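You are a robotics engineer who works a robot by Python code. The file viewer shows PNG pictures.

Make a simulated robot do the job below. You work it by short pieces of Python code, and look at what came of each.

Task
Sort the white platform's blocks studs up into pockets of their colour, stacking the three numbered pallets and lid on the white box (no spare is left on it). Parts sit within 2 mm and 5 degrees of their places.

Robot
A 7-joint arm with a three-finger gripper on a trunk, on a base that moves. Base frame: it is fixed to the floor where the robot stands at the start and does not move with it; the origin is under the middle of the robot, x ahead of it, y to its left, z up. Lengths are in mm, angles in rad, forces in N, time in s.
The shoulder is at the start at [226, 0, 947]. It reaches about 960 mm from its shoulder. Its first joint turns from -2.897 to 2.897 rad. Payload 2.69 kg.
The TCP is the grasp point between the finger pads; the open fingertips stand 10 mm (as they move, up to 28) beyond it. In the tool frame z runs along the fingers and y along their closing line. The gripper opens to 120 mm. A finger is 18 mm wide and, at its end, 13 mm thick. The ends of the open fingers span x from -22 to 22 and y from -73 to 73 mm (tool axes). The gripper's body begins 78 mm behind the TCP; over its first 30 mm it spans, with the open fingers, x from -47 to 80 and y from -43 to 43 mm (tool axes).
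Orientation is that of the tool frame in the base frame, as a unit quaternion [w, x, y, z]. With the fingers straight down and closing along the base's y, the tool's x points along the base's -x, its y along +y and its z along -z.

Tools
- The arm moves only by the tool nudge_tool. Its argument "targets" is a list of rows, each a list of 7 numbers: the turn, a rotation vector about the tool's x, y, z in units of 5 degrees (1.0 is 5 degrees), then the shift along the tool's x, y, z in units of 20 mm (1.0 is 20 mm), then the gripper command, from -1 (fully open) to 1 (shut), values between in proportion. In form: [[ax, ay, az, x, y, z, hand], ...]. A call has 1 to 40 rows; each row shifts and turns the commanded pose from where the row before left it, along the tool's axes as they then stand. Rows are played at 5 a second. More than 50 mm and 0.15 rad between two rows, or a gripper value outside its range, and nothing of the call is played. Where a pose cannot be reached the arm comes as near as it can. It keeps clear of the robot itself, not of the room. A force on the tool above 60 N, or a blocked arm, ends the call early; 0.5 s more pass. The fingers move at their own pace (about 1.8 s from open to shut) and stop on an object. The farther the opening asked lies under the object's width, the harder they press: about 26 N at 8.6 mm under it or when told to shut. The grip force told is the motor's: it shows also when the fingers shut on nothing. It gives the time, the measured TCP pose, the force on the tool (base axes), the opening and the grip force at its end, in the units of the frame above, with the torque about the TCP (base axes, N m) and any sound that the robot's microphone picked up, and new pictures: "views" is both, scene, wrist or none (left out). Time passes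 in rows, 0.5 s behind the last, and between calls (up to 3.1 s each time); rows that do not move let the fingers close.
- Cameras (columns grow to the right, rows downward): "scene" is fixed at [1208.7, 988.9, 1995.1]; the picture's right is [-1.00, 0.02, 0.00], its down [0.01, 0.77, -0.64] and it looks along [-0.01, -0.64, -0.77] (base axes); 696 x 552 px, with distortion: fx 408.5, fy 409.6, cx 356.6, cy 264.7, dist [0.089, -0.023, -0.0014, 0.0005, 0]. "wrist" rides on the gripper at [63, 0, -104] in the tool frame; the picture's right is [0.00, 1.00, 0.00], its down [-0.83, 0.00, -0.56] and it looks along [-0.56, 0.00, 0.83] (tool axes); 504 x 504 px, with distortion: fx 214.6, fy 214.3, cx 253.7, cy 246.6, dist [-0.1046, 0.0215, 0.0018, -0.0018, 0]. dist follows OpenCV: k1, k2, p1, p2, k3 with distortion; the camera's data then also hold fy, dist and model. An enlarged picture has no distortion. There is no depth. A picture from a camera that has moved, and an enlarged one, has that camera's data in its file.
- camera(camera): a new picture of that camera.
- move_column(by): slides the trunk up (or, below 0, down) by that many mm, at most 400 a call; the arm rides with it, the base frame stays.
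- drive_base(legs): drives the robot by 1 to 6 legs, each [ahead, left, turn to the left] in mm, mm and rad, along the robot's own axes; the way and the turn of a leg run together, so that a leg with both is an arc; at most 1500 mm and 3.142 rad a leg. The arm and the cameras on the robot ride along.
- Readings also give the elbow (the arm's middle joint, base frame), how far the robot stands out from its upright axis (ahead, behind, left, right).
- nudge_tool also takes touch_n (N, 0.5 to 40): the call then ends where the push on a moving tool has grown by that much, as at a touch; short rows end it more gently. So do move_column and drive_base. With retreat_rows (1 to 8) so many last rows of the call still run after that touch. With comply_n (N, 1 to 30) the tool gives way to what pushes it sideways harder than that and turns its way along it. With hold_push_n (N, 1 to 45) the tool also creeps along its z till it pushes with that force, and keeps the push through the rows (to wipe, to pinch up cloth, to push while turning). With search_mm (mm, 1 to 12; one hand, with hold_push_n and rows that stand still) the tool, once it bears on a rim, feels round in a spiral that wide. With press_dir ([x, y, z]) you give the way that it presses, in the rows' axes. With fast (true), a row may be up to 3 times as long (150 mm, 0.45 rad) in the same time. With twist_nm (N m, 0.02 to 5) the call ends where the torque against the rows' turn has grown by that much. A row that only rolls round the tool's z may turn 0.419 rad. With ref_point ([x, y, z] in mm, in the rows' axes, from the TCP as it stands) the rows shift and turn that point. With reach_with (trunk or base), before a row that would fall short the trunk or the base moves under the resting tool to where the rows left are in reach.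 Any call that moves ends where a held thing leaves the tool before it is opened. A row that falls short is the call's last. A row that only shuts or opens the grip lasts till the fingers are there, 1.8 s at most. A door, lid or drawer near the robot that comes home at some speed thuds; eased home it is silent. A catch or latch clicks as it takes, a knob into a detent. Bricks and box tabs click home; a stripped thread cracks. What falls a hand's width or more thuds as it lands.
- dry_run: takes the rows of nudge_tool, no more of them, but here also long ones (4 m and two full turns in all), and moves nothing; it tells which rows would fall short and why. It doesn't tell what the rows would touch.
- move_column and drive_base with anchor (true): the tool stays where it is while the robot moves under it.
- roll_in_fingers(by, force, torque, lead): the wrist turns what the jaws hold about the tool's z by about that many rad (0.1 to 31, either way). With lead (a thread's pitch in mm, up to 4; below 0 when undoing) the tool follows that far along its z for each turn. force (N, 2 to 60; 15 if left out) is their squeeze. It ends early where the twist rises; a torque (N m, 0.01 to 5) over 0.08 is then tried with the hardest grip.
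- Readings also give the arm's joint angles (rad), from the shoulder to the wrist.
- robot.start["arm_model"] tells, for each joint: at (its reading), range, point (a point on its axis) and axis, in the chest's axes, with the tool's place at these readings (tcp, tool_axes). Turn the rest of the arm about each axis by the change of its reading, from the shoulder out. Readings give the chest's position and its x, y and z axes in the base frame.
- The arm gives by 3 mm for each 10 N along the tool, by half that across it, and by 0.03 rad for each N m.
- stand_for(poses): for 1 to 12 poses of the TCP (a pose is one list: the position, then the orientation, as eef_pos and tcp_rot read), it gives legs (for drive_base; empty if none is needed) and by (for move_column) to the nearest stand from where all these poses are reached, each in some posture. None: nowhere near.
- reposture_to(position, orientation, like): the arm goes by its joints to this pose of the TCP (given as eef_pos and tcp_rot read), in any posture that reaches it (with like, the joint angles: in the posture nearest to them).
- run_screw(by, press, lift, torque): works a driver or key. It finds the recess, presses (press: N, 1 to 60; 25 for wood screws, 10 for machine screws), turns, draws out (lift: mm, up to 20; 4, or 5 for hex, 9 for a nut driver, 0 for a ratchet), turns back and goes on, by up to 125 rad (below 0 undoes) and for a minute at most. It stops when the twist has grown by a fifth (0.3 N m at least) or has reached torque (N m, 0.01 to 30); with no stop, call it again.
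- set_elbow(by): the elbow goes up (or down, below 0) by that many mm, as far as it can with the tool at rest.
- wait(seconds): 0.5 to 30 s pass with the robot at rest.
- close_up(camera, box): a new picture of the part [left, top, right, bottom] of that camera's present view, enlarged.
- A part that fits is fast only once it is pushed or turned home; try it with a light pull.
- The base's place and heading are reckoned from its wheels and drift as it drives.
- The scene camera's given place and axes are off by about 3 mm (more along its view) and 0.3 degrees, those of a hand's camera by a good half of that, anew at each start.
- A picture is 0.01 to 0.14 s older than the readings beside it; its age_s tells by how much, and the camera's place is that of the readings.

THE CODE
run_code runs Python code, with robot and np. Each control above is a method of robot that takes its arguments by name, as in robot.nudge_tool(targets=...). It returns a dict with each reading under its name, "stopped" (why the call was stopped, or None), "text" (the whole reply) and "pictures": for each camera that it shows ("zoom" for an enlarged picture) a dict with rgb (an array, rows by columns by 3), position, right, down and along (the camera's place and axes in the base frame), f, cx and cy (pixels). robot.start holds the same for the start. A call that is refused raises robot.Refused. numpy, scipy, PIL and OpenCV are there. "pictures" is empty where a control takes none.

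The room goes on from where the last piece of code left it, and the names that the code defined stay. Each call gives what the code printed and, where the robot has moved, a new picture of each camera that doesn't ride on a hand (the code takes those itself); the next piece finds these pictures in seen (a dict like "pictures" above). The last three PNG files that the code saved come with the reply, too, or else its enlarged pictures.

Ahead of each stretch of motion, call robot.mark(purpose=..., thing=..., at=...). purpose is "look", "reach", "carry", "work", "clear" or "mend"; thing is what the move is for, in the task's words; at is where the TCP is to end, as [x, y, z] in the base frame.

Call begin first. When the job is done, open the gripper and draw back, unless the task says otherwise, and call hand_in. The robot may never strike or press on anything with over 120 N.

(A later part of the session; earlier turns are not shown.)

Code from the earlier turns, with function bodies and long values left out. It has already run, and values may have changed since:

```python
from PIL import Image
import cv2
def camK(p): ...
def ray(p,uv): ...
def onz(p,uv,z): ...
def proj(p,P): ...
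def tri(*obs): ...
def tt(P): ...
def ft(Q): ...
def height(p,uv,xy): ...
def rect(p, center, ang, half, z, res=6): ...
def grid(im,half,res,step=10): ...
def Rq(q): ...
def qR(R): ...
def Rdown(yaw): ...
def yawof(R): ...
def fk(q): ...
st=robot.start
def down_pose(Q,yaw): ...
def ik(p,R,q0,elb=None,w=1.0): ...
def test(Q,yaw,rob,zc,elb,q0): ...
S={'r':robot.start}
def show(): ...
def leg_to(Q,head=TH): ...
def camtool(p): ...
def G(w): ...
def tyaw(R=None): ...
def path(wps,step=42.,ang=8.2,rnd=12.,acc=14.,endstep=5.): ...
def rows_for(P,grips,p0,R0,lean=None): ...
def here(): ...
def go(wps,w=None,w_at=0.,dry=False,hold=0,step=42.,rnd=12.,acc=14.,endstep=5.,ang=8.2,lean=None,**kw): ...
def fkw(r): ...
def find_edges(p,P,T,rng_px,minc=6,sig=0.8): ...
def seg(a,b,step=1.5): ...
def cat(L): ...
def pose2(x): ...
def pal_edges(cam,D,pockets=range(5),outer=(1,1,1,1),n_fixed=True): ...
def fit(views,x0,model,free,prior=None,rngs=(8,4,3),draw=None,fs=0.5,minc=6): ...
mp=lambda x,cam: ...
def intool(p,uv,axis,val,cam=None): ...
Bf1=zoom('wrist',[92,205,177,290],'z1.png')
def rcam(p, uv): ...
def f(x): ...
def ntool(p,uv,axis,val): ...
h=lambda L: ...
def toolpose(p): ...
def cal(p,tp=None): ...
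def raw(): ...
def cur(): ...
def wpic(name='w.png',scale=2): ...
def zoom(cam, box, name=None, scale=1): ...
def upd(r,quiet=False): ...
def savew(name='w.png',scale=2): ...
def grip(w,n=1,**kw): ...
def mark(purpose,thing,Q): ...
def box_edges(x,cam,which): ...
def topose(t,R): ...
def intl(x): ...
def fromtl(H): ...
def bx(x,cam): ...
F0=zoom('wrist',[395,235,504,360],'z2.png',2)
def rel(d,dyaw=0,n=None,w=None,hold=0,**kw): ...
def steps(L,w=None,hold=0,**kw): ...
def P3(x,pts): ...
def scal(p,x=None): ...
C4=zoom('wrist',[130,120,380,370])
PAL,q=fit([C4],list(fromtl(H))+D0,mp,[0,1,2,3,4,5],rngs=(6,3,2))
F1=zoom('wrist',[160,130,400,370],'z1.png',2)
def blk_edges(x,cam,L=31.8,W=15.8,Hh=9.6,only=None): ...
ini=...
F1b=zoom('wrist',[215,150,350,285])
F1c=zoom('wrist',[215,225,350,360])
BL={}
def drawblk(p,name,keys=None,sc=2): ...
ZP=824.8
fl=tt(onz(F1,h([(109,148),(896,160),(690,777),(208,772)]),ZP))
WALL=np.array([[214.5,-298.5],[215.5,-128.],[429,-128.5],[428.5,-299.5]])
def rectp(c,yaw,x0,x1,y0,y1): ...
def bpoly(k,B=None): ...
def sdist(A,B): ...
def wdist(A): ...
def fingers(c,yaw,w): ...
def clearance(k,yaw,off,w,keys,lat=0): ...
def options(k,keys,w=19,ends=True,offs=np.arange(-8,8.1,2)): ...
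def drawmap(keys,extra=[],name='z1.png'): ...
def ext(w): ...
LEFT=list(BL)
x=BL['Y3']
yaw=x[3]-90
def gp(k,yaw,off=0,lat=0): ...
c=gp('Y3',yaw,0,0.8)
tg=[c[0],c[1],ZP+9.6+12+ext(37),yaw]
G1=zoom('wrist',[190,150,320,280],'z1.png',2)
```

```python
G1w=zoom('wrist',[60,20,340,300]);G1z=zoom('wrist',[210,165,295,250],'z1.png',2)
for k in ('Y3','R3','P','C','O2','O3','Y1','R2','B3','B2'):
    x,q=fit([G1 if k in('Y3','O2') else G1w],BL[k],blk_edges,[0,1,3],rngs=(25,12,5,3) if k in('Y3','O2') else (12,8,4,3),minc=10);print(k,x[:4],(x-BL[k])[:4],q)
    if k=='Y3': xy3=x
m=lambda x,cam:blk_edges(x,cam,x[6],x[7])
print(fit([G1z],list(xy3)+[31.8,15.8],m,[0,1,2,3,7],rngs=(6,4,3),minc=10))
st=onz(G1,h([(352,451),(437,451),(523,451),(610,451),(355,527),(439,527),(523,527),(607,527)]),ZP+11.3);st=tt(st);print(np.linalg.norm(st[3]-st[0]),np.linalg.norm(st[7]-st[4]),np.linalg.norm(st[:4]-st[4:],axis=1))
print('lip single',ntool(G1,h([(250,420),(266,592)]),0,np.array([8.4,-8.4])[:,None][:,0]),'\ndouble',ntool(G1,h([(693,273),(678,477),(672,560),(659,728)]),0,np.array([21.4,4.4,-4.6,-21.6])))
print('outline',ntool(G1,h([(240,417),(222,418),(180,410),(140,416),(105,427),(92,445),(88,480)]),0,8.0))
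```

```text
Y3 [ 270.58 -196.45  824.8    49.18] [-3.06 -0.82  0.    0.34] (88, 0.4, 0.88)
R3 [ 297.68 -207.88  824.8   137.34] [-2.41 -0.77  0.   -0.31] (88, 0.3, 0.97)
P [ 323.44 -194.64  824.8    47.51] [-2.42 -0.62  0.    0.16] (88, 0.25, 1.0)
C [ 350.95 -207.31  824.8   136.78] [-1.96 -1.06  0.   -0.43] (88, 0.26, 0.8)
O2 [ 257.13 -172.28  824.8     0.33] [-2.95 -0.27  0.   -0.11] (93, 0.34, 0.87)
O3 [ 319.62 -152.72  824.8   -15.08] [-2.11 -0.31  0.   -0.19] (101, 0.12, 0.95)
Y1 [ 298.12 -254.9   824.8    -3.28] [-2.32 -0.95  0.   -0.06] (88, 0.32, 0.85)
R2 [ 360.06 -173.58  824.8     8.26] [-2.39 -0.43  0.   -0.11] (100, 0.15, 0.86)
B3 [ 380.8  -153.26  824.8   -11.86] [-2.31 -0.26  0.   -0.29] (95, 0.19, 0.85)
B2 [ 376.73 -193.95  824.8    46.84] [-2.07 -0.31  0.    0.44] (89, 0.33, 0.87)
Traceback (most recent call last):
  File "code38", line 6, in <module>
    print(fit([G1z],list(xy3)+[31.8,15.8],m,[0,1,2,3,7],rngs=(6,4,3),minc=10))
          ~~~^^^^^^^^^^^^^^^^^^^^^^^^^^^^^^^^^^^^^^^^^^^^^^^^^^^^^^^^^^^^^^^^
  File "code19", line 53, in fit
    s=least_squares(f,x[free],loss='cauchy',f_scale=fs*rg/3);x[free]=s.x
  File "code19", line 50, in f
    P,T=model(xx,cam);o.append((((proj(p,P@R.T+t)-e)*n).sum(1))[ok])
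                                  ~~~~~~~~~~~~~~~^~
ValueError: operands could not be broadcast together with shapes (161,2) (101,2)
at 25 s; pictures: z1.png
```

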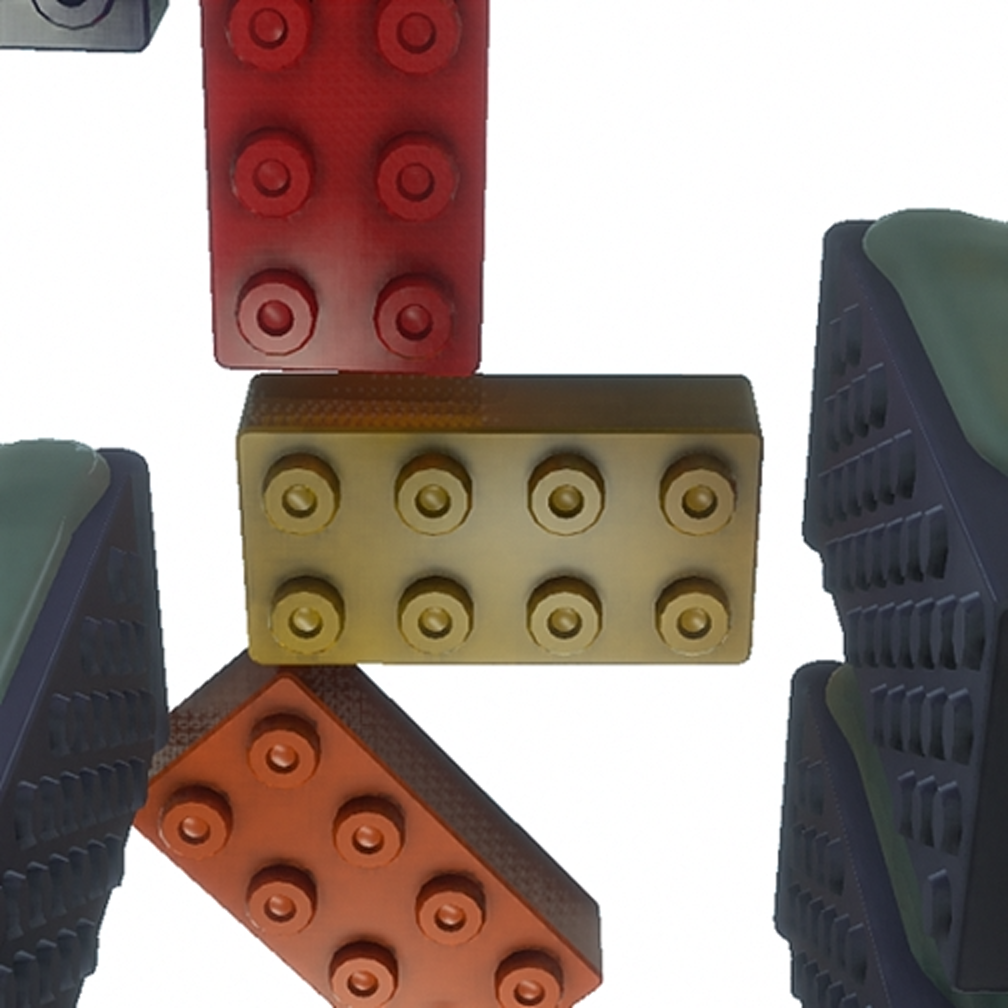

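```python
def blk_edges(x,cam,L=31.8,W=15.8,Hh=9.6,sides=range(4),bottom=True):
    a,b=L/2,W/2;S_=np.array([(1,1),(-1,1),(-1,-1),(1,-1)]);C=S_*[a,b];C0=S_*[15.9 if L>20 else 7.9,7.9];N=np.array([(0,1),(-1,0),(0,-1),(1,0)]);o=[]
    def sg(A,B,n):
        A=np.array(A,float);B=np.array(B,float);return A+np.linspace(.08,.92,n)[:,None]*(B-A),np.tile((B-A)/np.linalg.norm(B-A),(n,1))
    dd=[(cam[:2]-C0[i])@N[i] for i in range(4)];vis=[d>0 for d in dd]
    for i in sides:
        A,B=C[i],C[(i+1)%4];n=24 if (i%2==0 and L>20) else 14
        if vis[i]:
            if bottom: o.append(sg((*A,0),(*B,0),n))
            if dd[i]>0.25*cam[2] or not bottom: o.append(sg((*A,Hh),(*B,Hh),n//2 if bottom else n))
        else: o.append(sg((*A,Hh),(*B,Hh),n))
    return cat(o)
print(fit([G1z],list(xy3)+[31.8,15.8],m,[0,1,2,3,7],rngs=(6,4,3),minc=10))
st=tt(onz(G1z,h([(298,501),(432,501),(565,501),(699,501),(306,622),(435,622),(564,622),(693,622)]),ZP+11.3));print(np.linalg.norm(st[3]-st[0]),np.linalg.norm(st[7]-st[4]),np.linalg.norm(st[:4]-st[4:],axis=1))
cn=tt(onz(G1z,h([(238,433),(763,433),(751,664),(248,664)]),ZP+9.6));print(np.linalg.norm(cn-np.roll(cn,1,0),axis=1))
print('lip single',ntool(G1,h([(250,420),(266,592)]),0,np.array([8.4,-8.4])),'\ndouble',ntool(G1,h([(693,273),(678,477),(672,560),(659,728)]),0,np.array([21.4,4.4,-4.6,-21.6])))
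print('outline',ntool(G1,h([(240,417),(222,418),(180,410),(140,416),(105,427),(92,445),(88,480)]),0,8.0))
print('pad base',ntool(G1,h([(78,705),(130,703)]),0,9.0),ntool(Bf1,h([(82,660),(175,662)]),0,9.0))
```

```text
(array([ 271.77, -197.14,  827.86,   49.11,    0.  ,    0.  ,   31.8 ,   15.57]), (87, 0.16, 0.79))
24.682067396015174 24.52457190943872 [8.19 8.18 8.18 8.18]
[15.73 32.18 15.71 32.59]
lip single [[  8.4  -18.77  26.73]
 [ -8.4  -18.7   26.81]] 
double [[ 21.4   18.53  26.12]
 [  4.4   18.21  23.96]
 [ -4.6   18.45  25.98]
 [-21.6   18.12  24.29]]
outline [[  8.   -19.9   28.39]
 [  8.   -21.44  28.16]
 [  8.   -25.4   29.98]
 [  8.   -28.68  28.58]
 [  8.   -31.23  26.07]
 [  8.   -31.53  22.15]
 [  8.   -30.37  15.05]]
pad base [[  9.   -23.29 -20.69]
 [  9.   -20.12 -20.44]] [[  9.   -63.22 -37.19]
 [  9.   -59.68 -37.3 ]]
at 25 s; pictures: none, as the robot has not moved
```

```python
xy3=fit([G1z],list(xy3)+[31.8,15.8],m,[0,1,2,3,7],rngs=(6,4,3),minc=10)[0][:6]
p=here();c=xy3[:2]+0.3*np.array([-0.656,-0.755]);d=c-p[:2];print(d,intl(xy3)[0])
r=steps([[d[0]*.6,d[1]*.6,-2.5,0],[d[0]*.4,d[1]*.4,-3.5,0],[0,0,-4,0],[0,0,-4,0]],touch_n=3)
G2=zoom('wrist',[207,170,297,260],'z1.png',2)
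x,q=fit([G2],xy3,lambda x,c:blk_edges(x,c,31.8,15.6),[0,1,2,3],rngs=(12,6,3),minc=10);print(x,q,intl(x)[0])
```

```text
[-2.35  0.28] [-2.09  1.05 46.6 ]
t 25.7 stop None | T [ 270.7 -197.5  858.8] yaw -41.07 tilt [ 0.05 -0.1 ] | w 36.2 gf 0.1 F [0.2, 0.7, 0.1] | elbow [ -87. -151. 1078.] q [-1.304, 1.943, 1.583, 1.504, 1.197, 1.583, 0.511] chest z 945.4
[ 271.49 -197.07  826.57   49.19    0.      0.  ] (83, 0.16, 0.87) [ 0.19 -0.84 32.22]
at 26 s; pictures: scene, z1.png
```

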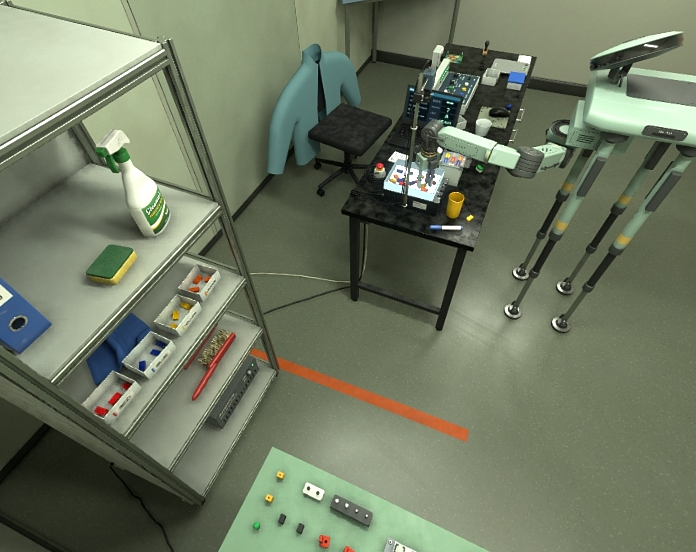

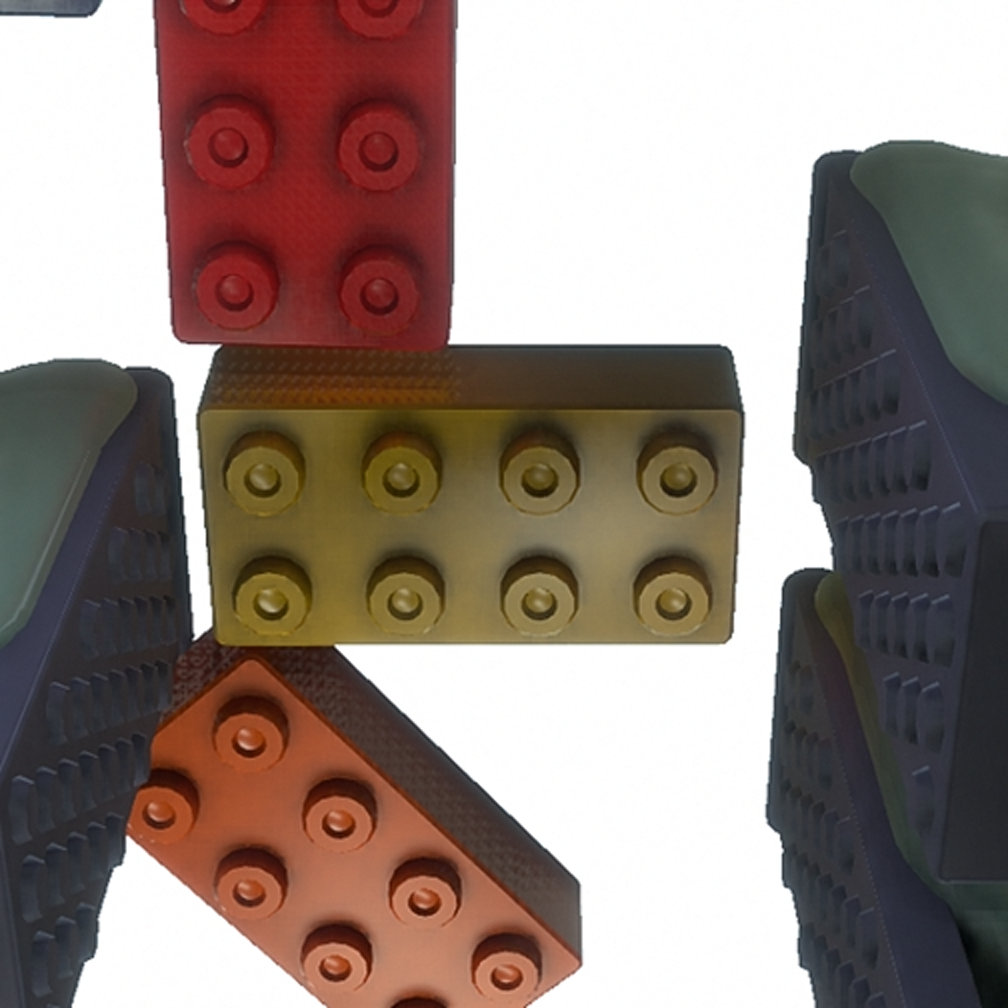

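```python
r=grip(26.5)
G3=zoom('wrist',[207,170,297,260],'z1.png',2)
x,q=fit([G3],x,lambda x,c:blk_edges(x,c,31.8,15.6,sides=(0,2)),[0,1,3],rngs=(12,6,3),minc=10);print(x,q,intl(x)[0])
```

```text
t 26.5 stop None | T [ 270.7 -197.5  858.8] yaw -41.07 tilt [ 0.05 -0.1 ] | w 31.9 gf 13.0 F [-0.6, -0.8, 0.5] | elbow [ -87. -151. 1078.] q [-1.306, 1.943, 1.583, 1.504, 1.197, 1.583, 0.511] chest z 945.4
numpy/_core/fromnumeric.py:3860: RuntimeWarning: Mean of empty slice.
  return _methods._mean(a, axis=axis, dtype=dtype,
numpy/_core/_methods.py:144: RuntimeWarning: invalid value encountered in scalar divide
  ret = ret.dtype.type(ret / rcount)
[-18332.03 -21739.67    826.57     49.09      0.        0.  ] (0, nan, nan) [  128.26 28462.46    30.91]
at 27 s; pictures: scene, z1.png
```

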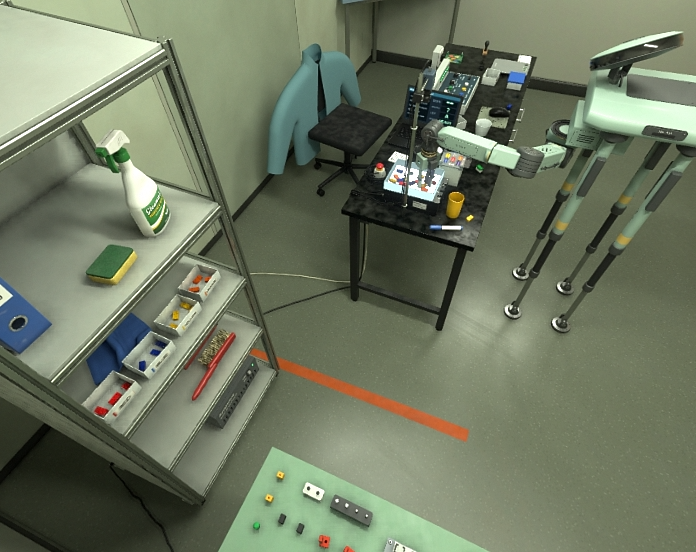

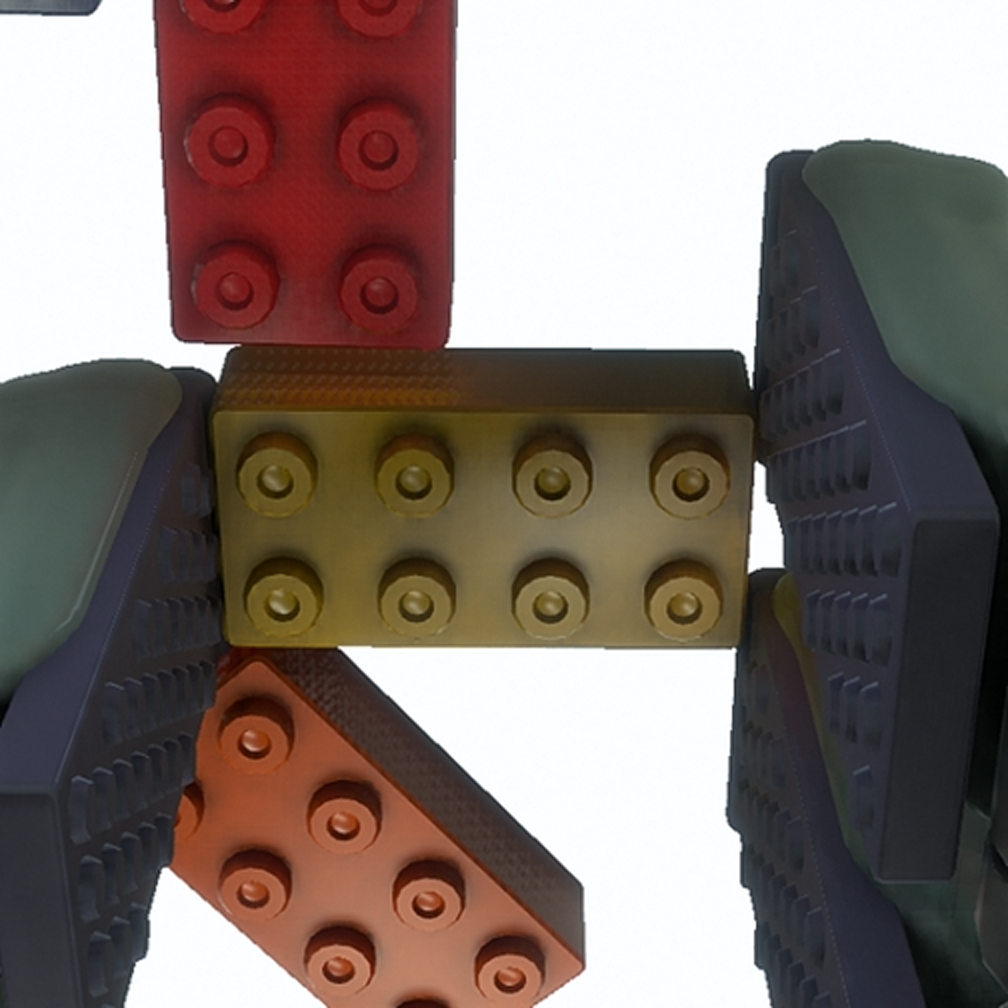

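```python
def stud_edges(cam,ro=2.4,ri=1.15,hs=11.3,nx=4,n=14):
    o=[];a=np.linspace(0,2*np.pi,n,endpoint=False)
    for i in range(nx):
        for j in (-1,1):
            c=np.array([(i-(nx-1)/2)*8,j*4,hs])
            for rr in (ro,ri):
                if rr: o.append((c+rr*np.c_[np.cos(a),np.sin(a),0*a],np.c_[-np.sin(a),np.cos(a),0*a]))
    return cat(o)
x0=np.array([271.1,-197.5,826.57,49.1,0,0])
mm=lambda x,c:cat([blk_edges(x,c,x[6],x[7],x[11]),stud_edges(c,x[8],x[9],x[10])])
for v,xx in ((G2,[271.49,-197.07,826.57,49.19,0,0]),(G1z,xy3)):
    print(fit([v],list(xx)+[31.8,15.6,2.4,1.15,11.3,9.6],mm,[0,1,2,3,6,7,8,9],rngs=(3,3,2),minc=4))
    print(fit([v],list(xx)+[31.8,15.6,2.4,1.15,11.3,9.6],mm,[0,1,2,3,6,7,8,9,10],rngs=(3,3,2),minc=4,draw='z1.png'))
```

```text
(array([ 271.65, -197.24,  827.25,   49.08,    0.  ,    0.  ,   31.65,   15.29,    2.27,    1.06,   11.3 ,    9.6 ]), (214, 0.08, 0.99))
(array([ 271.65, -197.23,  827.02,   49.07,    0.  ,    0.  ,   31.71,   15.51,    2.05,    1.06,   11.51,    9.6 ]), (274, 0.07, 0.95))
(array([ 271.95, -197.31,  828.45,   49.08,    0.  ,    0.  ,   31.66,   15.51,    2.31,    1.07,   11.3 ,    9.6 ]), (244, 0.12, 0.99))
(array([ 271.95, -197.31,  828.41,   49.08,    0.  ,    0.  ,   31.67,   15.51,    2.31,    1.07,   11.33,    9.6 ]), (244, 0.11, 0.99))
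at 27 s; pictures: z1.png
```

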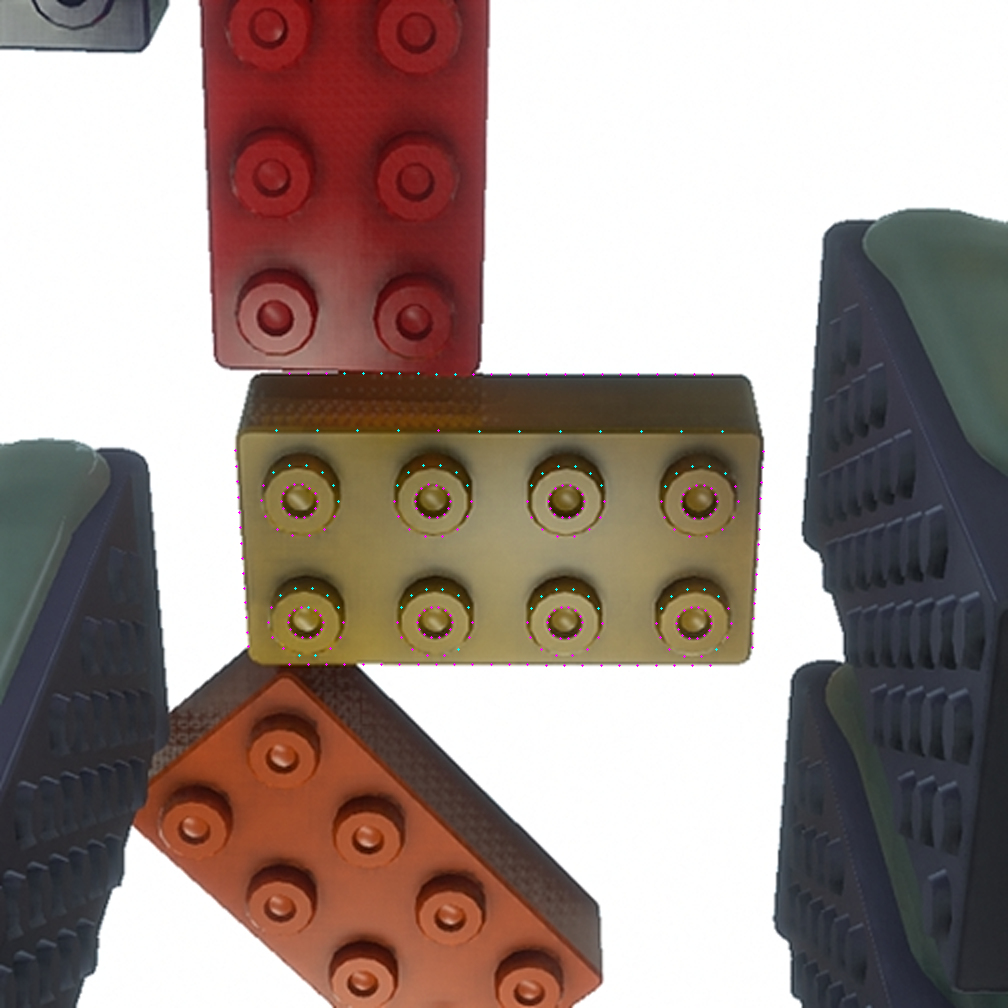

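```python
def bmodel(sides=range(4),nx=4,bottom=True):
    return lambda x,c:cat([blk_edges(x,c,31.66 if nx==4 else 15.66,15.55,9.6,sides,bottom),stud_edges(c,None,1.06,nx=nx)])
xh,q=fit([G3],[271.2,-197.7,827.1,49.1,0,0],bmodel((0,2)),[0,1,2,3],rngs=(6,4,3,2),minc=4,draw='z1.png');print(xh,q)
print(fit([G3],xh,bmodel((0,2)),[0,1,2,3,4,5],rngs=(3,2),minc=4))
H=intl(xh);print(H[0],np.degrees(np.arctan2(H[1][1,0],H[1][0,0])))
D0=[54.0,29.15,20.0,8.34,16.38]
PAL=fit([C4],list(PAL[:6]+[0.5,0,1,0,0,0])+D0,mp,[0,1,2,3,4,5],rngs=(6,3,2))[0][:6];print(PAL)
PK={'c':(0,0),'fl':(29.1,20),'fr':(29.1,-20),'nl':(-29.1,20),'nr':(-29.1,-20)}
def place_pose(pal,pk,H,yaw_nom,dz=0,bias=(0,0)):
    """tool pose [u,v,z,yaw] that puts the held block in the pocket, bottom dz over the plate"""
    c=tt(P3(pal,[(PK[pk][0]+bias[0],PK[pk][1]+bias[1],0)])[0])
    Rb=Rdown(np.radians(yaw_nom))@H[1];by=np.degrees(np.arctan2(Rb[1,0],Rb[0,0]))
    yaw=yaw_nom+((pal[3]+90-by+90)%180-90)
    o=Rdown(np.radians(yaw))@H[0]
    return np.r_[c-o+[0,0,dz],yaw]
tg=place_pose(PAL,'fr',H,-180,14);print(tg)
p=here()
wps=[[p[0],p[1],893,p[3]],[262,-262,908,-80],[232,-385,908,-165],[tg[0],tg[1],903,tg[3]],tg]
P=go(wps,dry=True,rnd=10);print(P)
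```

```text
[ 271.06 -197.61  827.25   48.61    0.      0.  ] (151, 0.14, 0.99)
(array([ 271.1 , -197.6 ,  827.2 ,   48.52,   -0.17,   -0.3 ]), (160, 0.15, 0.95))
[ 0.27 -0.13 31.54] -89.68227686696902
[ 194.93 -409.94  844.41    0.68   -0.      0.08]
[ 224.53 -429.46  889.92 -179.01]
DRY 21 every row is in reach
[[ 270.72 -197.52  872.37  -41.08]
 [ 270.12 -202.01  893.65  -43.79]
 [ 268.4  -214.66  896.99  -51.43]
 [ 266.6  -227.98  900.09  -59.47]
 [ 264.8  -241.29  903.18  -67.5 ]
 [ 263.   -254.6   906.28  -75.54]
 [ 260.74 -267.17  907.99  -83.57]
 [ 257.9  -278.8   908.    -91.61]
 [ 255.07 -290.43  908.    -99.64]
 [ 252.23 -302.05  908.   -107.68]
 [ 249.39 -313.68  908.   -115.72]
 [ 246.56 -325.31  908.   -123.75]
 [ 243.72 -336.94  908.   -131.79]
 [ 240.89 -348.57  908.   -139.82]
 [ 238.05 -360.19  908.   -147.86]
 [ 235.21 -371.82  908.   -155.89]
 [ 232.39 -383.7   907.89 -163.74]
 [ 229.22 -401.52  906.14 -170.2 ]
 [ 226.62 -417.05  904.31 -175.1 ]
 [ 224.88 -427.39  898.57 -178.35]
 [ 224.53 -429.46  889.92 -179.01]]
at 27 s; pictures: scene, z1.png
```

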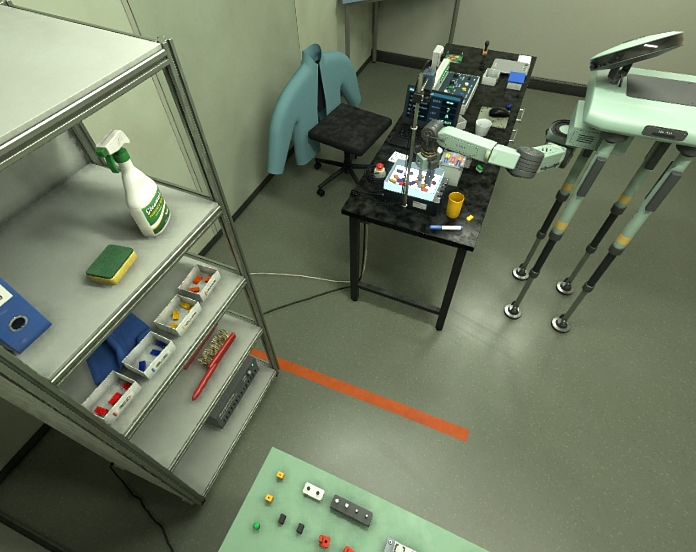

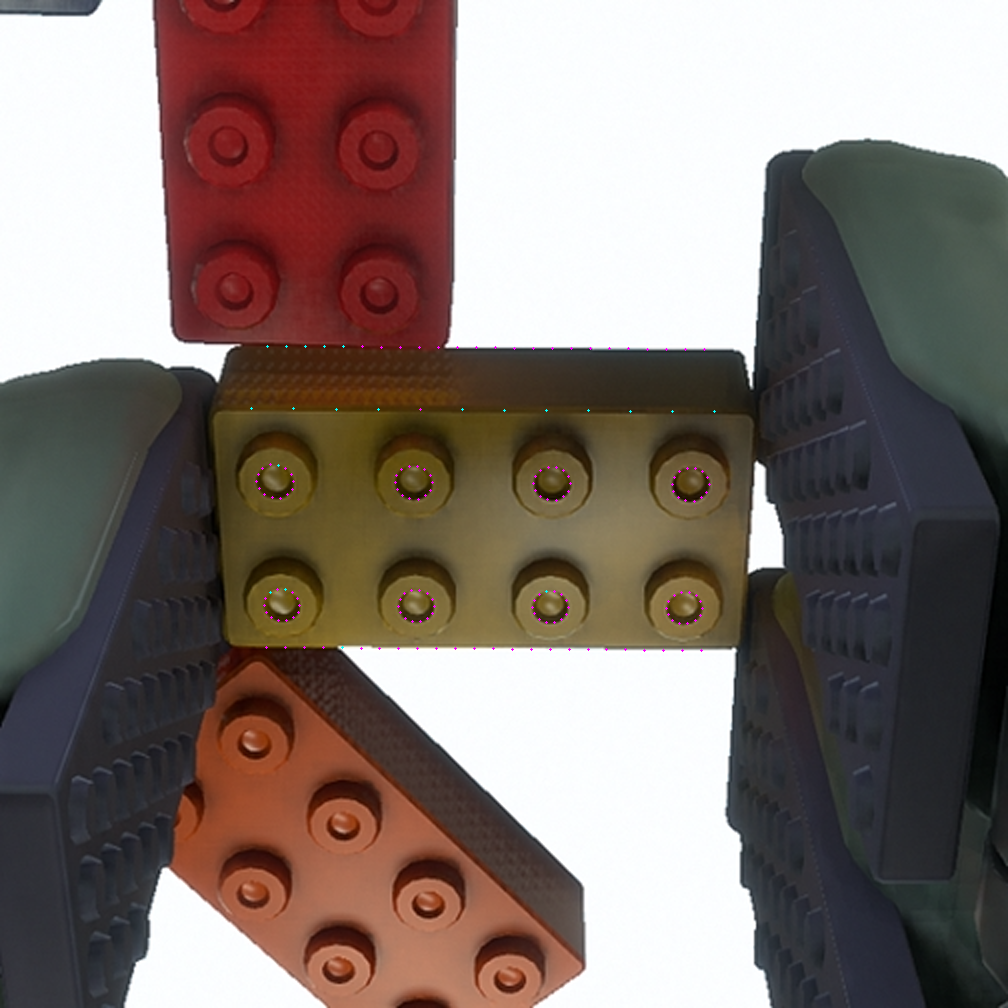

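```python
tg=place_pose(PAL,'fr',H,-180,8)
wps=[[p[0],p[1],893,p[3]],[262,-262,908,-80],[232,-385,908,-165],[tg[0],tg[1],907,tg[3]],tg]
mark('carry','yellow block',place_pose(PAL,'fr',H,-180,0))
r=go(wps,rnd=9,acc=10,endstep=3)
savew()
K1=zoom('wrist',[140,80,380,320],'z1.png',2)
K2=zoom('wrist',[207,165,297,255],'z2.png',2)
```

```text
t 31.6 stop None | T [ 226.  -428.   884.8] yaw -178.97 tilt [ 0.1  -0.24] | w 31.9 gf 12.0 F [-0.6, -0.7, 0.2] | elbow [ -24. -176. 1043.] q [-1.096, 1.808, 1.272, 1.913, 1.243, 1.758, 2.236] chest z 945.1
at 32 s; pictures: scene, w.png, z1.png, z2.png
```

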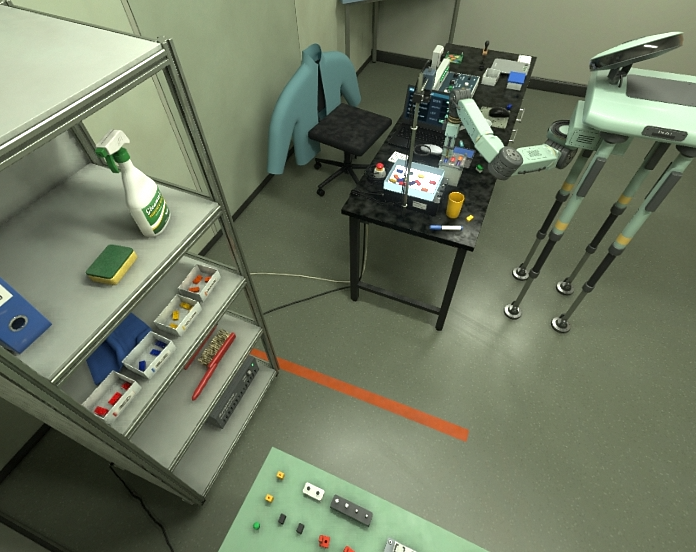

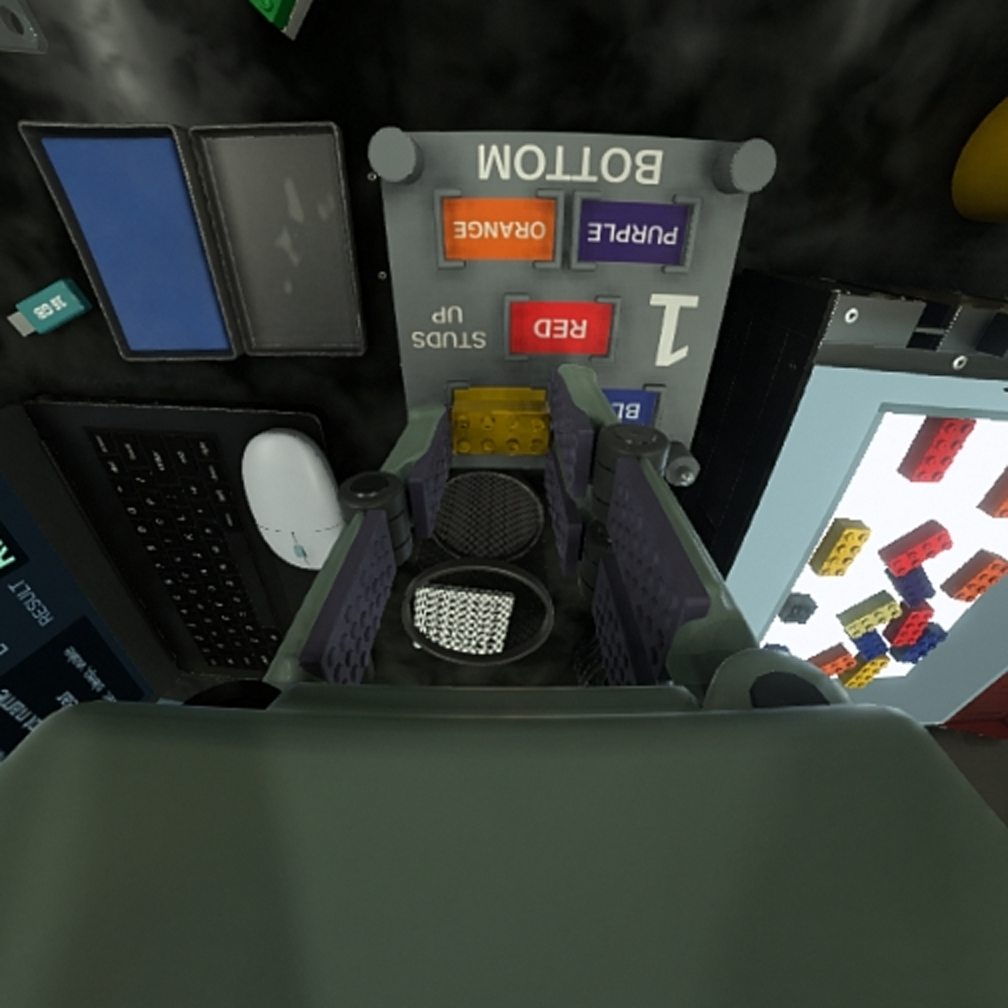

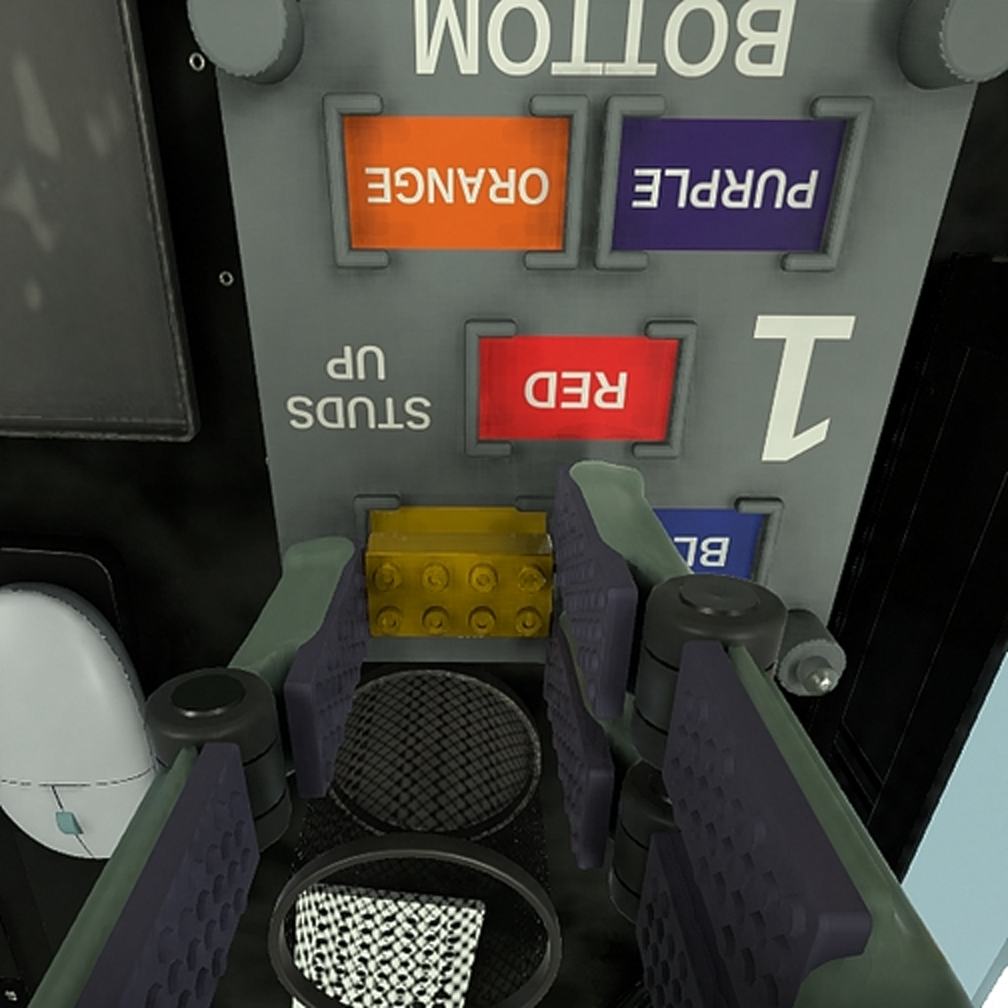

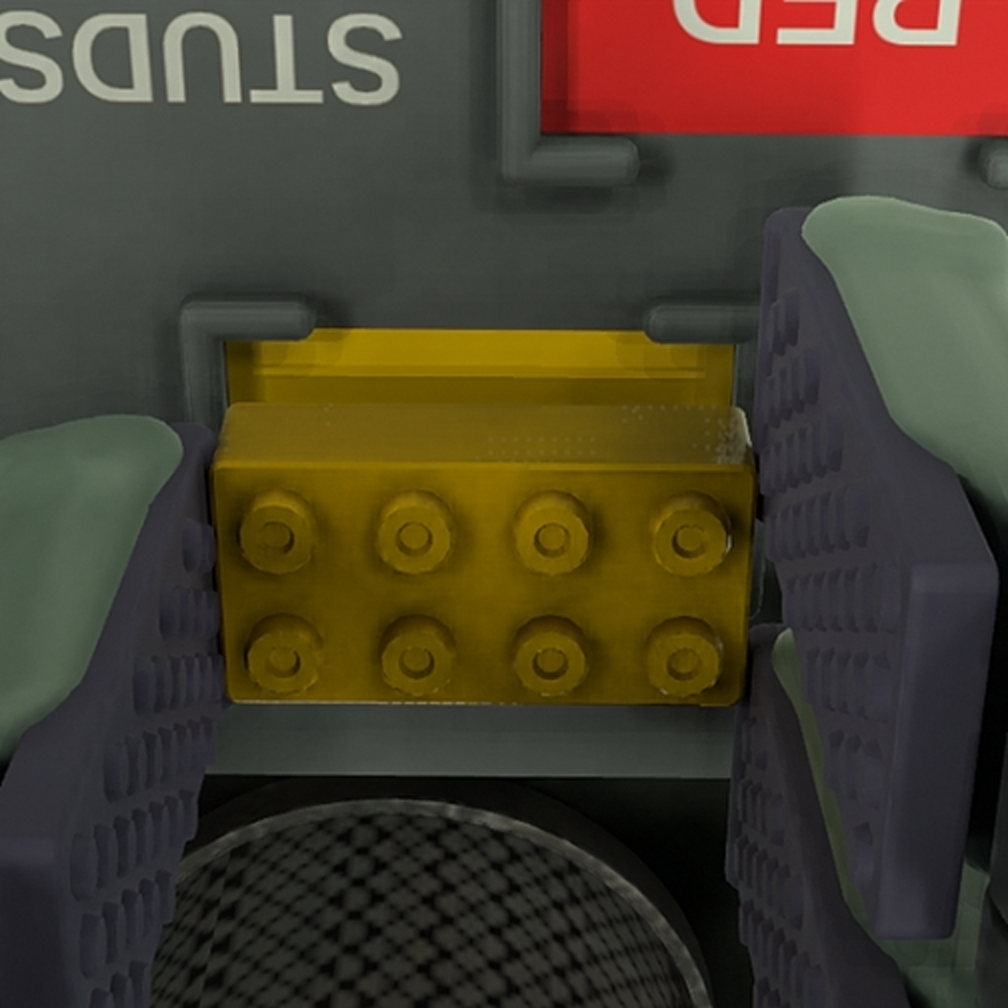

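```python
import itertools
def boxpts(x0,x1,y0,y1,z0,z1): return np.array(list(itertools.product((x0,x1),(y0,y1),(z0,z1))),float)
def grip_hulls(w):
    e=ext(w);o=[]
    for s,xc in ((-1,0),(1,13),(1,-13)):
        f=np.array([1,s,1])
        o.append(boxpts(xc-9.6,xc+9.6,w/2-0.3,w/2+14.5,e-52,e+1)*f)
        k=boxpts(xc-12,xc+12,w/2+3,w/2+22,e-64,e-42)*f;o.append(k)
        o.append(np.r_[boxpts(xc-10,xc+10,w/2+1,w/2+18,e-64,e-52),boxpts(xc-10,xc+10,16,38,-84,-78)]*f)
    o.append(boxpts(-47,21,-60,60,-84,-78))
    return o
def setmask(p,objs=(),w=None,grow=2):
    t,R=p['tp'];Hs=[hh@R.T+t for hh in grip_hulls(S['r']['width'] if w is None else w)]+list(objs)
    mk=np.zeros(p['rgb'].shape[:2],np.uint8)
    for hh in Hs:
        q=np.clip(proj(p,hh),-5000,5000);cv2.fillConvexPoly(mk,cv2.convexHull(np.round(q).astype(np.int32)),1)
    p['mask']=cv2.dilate(mk,np.ones((2*grow+1,2*grow+1),np.uint8));return p
_fe=find_edges
def find_edges2(p,P,T,rng_px,minc=6,sig=0.8):
    e,n,ok=_fe(p,P,T,rng_px,minc,sig)
    if 'mask' in p:
        uv=np.round(proj(p,P)).astype(int);hh,ww=p['mask'].shape
        ok&=p['mask'][np.clip(uv[:,1],0,hh-1),np.clip(uv[:,0],0,ww-1)]==0
    return e,n,ok
find_edges=find_edges2
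def bhull(x,a=15.9): return P3(x,boxpts(-a-.3,a+.3,-8.2,8.2,0,11.4))
def pal_occ(pal,filled):
    o=[P3(pal,boxpts(sx*47-7,sx*47+7,sy*47-7,sy*47+7,0,21 if sx>0 else 15)) for sx in(-1,1) for sy in(-1,1)]
    o+=[P3(pal,boxpts(PK[k][0]-8.6,PK[k][0]+8.6,PK[k][1]-16.6,PK[k][1]+16.6,0,11.4)) for k in filled]
    return o
def zoom_on(P,margin=6,name=None,sc=2,minsize=85):
    q=proj(S['w'],P);q[:,1]=np.minimum(q[:,1],345);lo=q.min(0)-margin;hi=q.max(0)+margin;c=(lo+hi)/2;s=min(max((hi-lo).max(),minsize),503)/2
    c=np.clip(c,s,504-s);return zoom('wrist',[c[0]-s,c[1]-s,c[0]+s,c[1]+s],name,sc)
def meas_pal(pal,filled,H=None,draw=None,D=None,free=(0,1,2,3,4,5),rngs=(8,5,3,2),pockets=range(5),minc=5):
    v=zoom_on(P3(pal,boxpts(-54,54,-54,54,0,0)),8)
    occ=pal_occ(pal,filled)+([bhull(fromtl(H))] if H is not None else [])
    setmask(v,occ)
    x,q=fit([v],list(pal[:6])+list(D or D0),lambda x,c:pal_edges(c,x[6:11],pockets),free,prior={4:0.25,5:0.25},rngs=rngs,draw=draw,minc=minc)
    return x,q,v
def meas_held(H,sides,draw=None,nx=4,free=(0,1,2,3),minc=2.5):
    x0=fromtl(H);v=zoom_on(bhull(x0),6)
    x,q=fit([v],x0,bmodel(sides,nx),free,rngs=(5,3,2),minc=minc,draw=draw);return x,q,v
def relp(pal,pk,xb):
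    t,R=pose2(pal);tb,Rb=pose2(xb);d=R.T@(tb-t)-np.r_[PK[pk],0]
    return np.r_[d,(xb[3]-pal[3])%180-90]
PALx,q,v=meas_pal(PAL,[],H,'z1.png');print(PALx,q)
print(meas_pal(PALx,[],H,None,free=(0,1,2,3,4,5,7,8,9,10))[:2])
xb,q,v=meas_held(H,(0,2),'z2.png');print(xb,q,intl(xb)[0],H[0])
print('offset',relp(PALx,'fr',xb),relp(PALx,'fr',fromtl(H)))
```

```text
[ 195.73 -409.24  843.64    0.75    0.07    0.25   54.     29.15   20.      8.34   16.38] (208, 0.15, 1.0)
(array([ 195.69, -409.17,  843.64,    0.74,   -0.11,    0.17,   54.  ,   29.05,   20.09,    8.33,   16.33]), (210, 0.06, 1.0))
[ 225.88 -428.21  853.12  -89.32   -0.28   -0.21] (151, 0.16, 0.99) [ 0.24 -0.13 31.68] [ 0.27 -0.13 31.54]
offset [ 0.76  0.63  9.6  -0.07] [ 0.73  0.62  9.74 -0.04]
at 32 s; pictures: z1.png, z2.png
```

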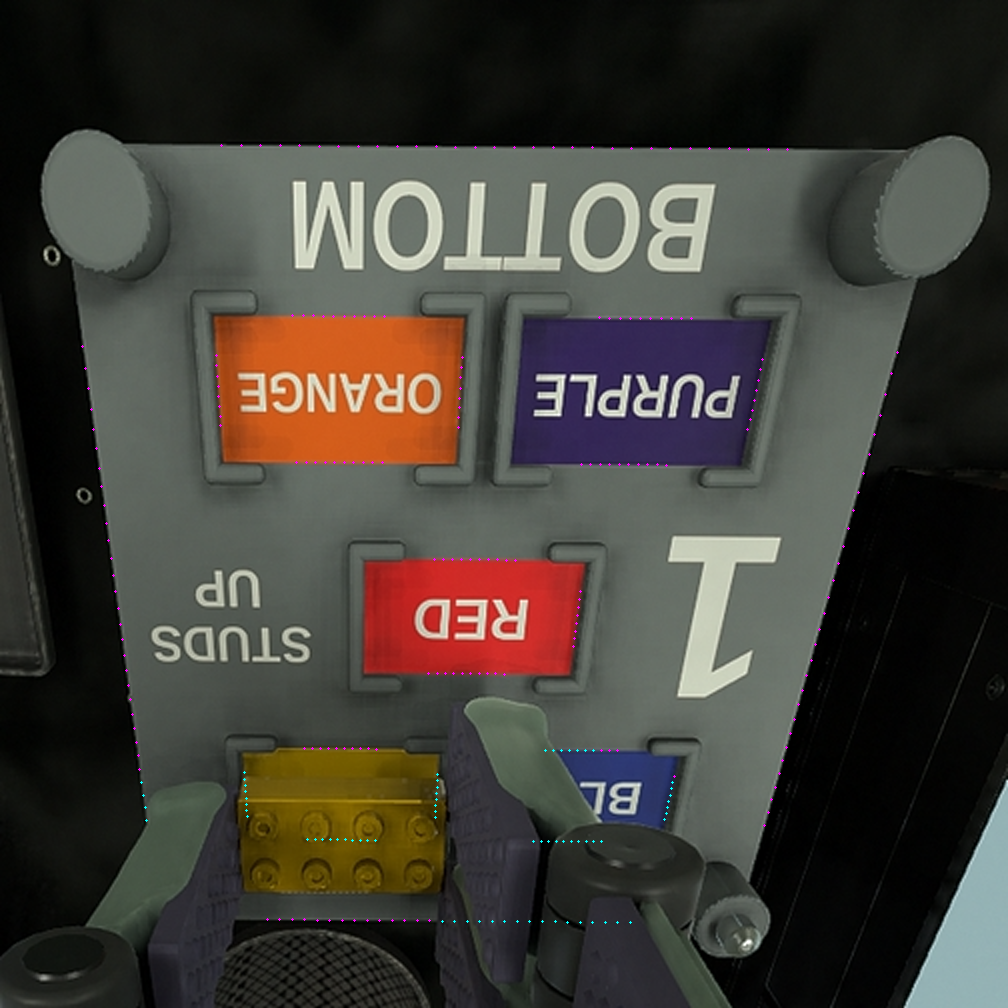

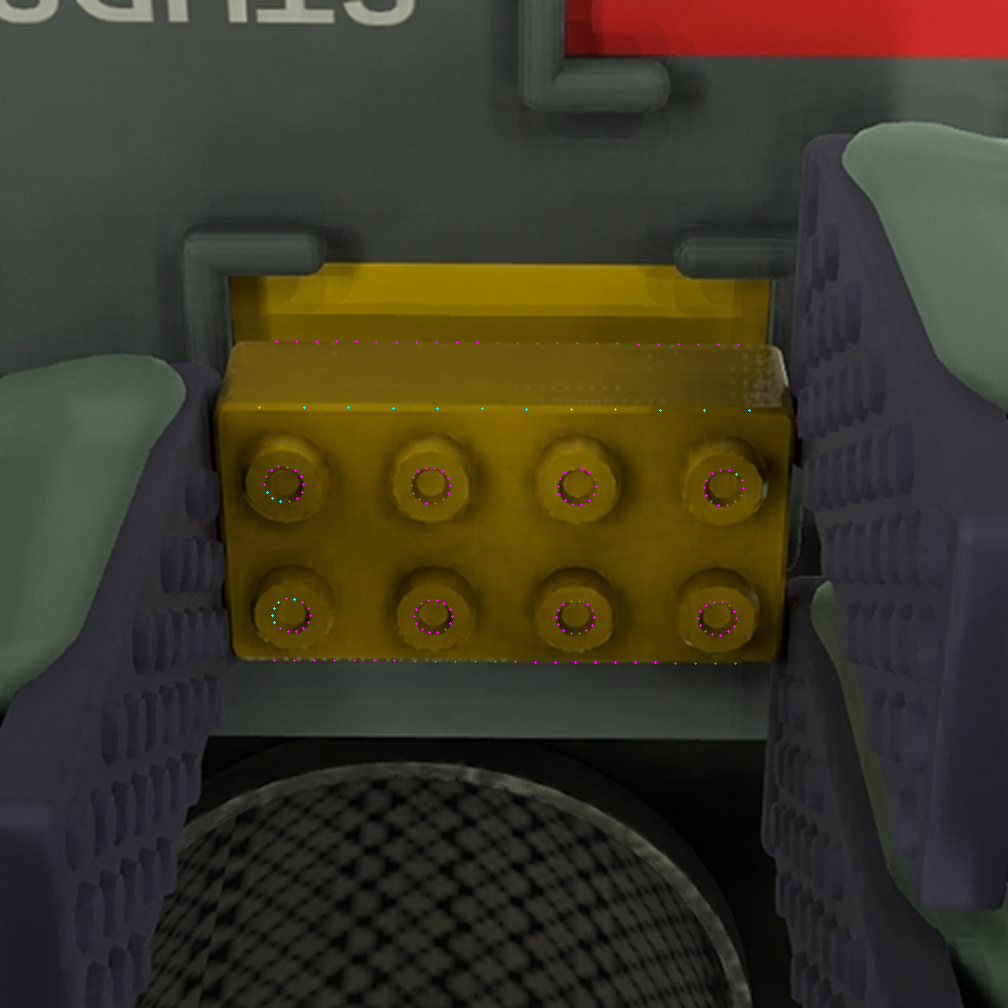

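```python
D0=[53.92,29.0,20.06,8.31,16.31];PK={'c':(0,0),'fl':(29.,20.06),'fr':(29.,-20.06),'nl':(-29.,20.06),'nr':(-29.,-20.06)}
FILLED=[]
def offs(pk,sides=None,draw=False,nx=4):
    global PAL,H
    x,q,v=meas_pal(PAL,FILLED,H,'z1.png' if draw else None);PAL=x[:6]
    if sides is not None:
        xb,q2,v=meas_held(H,sides,'z2.png' if draw else None,nx=nx);H2=intl(xb);print('  held',H2[0],'moved',H2[0]-H[0],q2);H=H2
    o=relp(PAL,pk,fromtl(H));print('  pallet',PAL,q,' OFFSET',o);return o
def p2t(d):
    a=np.radians(PAL[3]);return np.array([np.cos(a)*d[0]-np.sin(a)*d[1],np.sin(a)*d[0]+np.cos(a)*d[1]])
o=offs('fr',(0,2));d=-p2t(o)
r=steps([[d[0],d[1],-2.6,-o[3]],[0,0,-2.6,0]])
o=offs('fr',None,True)
```

```text
held [ 0.24 -0.13 31.68] moved [-0.03  0.    0.14] (153, 0.18, 1.0)
  pallet [ 195.64 -409.22  843.87    0.73   -0.11    0.16] (210, 0.09, 0.99)  OFFSET [ 0.98  0.65  9.25 -0.05]
t 32.2 stop None | T [ 223.4 -428.5  880. ] yaw -178.94 tilt [ 0.16 -0.32] | w 31.9 gf 12.9 F [0.2, 0.5, 0.1] | elbow [ -24. -174. 1034.] q [-1.103, 1.803, 1.278, 1.927, 1.248, 1.751, 2.229] chest z 945.1
  pallet [ 195.22 -409.84  844.11    0.71   -0.23    0.11] (187, 0.08, 1.0)  OFFSET [-1.13  0.77  4.13 -0.  ]
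at 32 s; pictures: scene, z1.png
```

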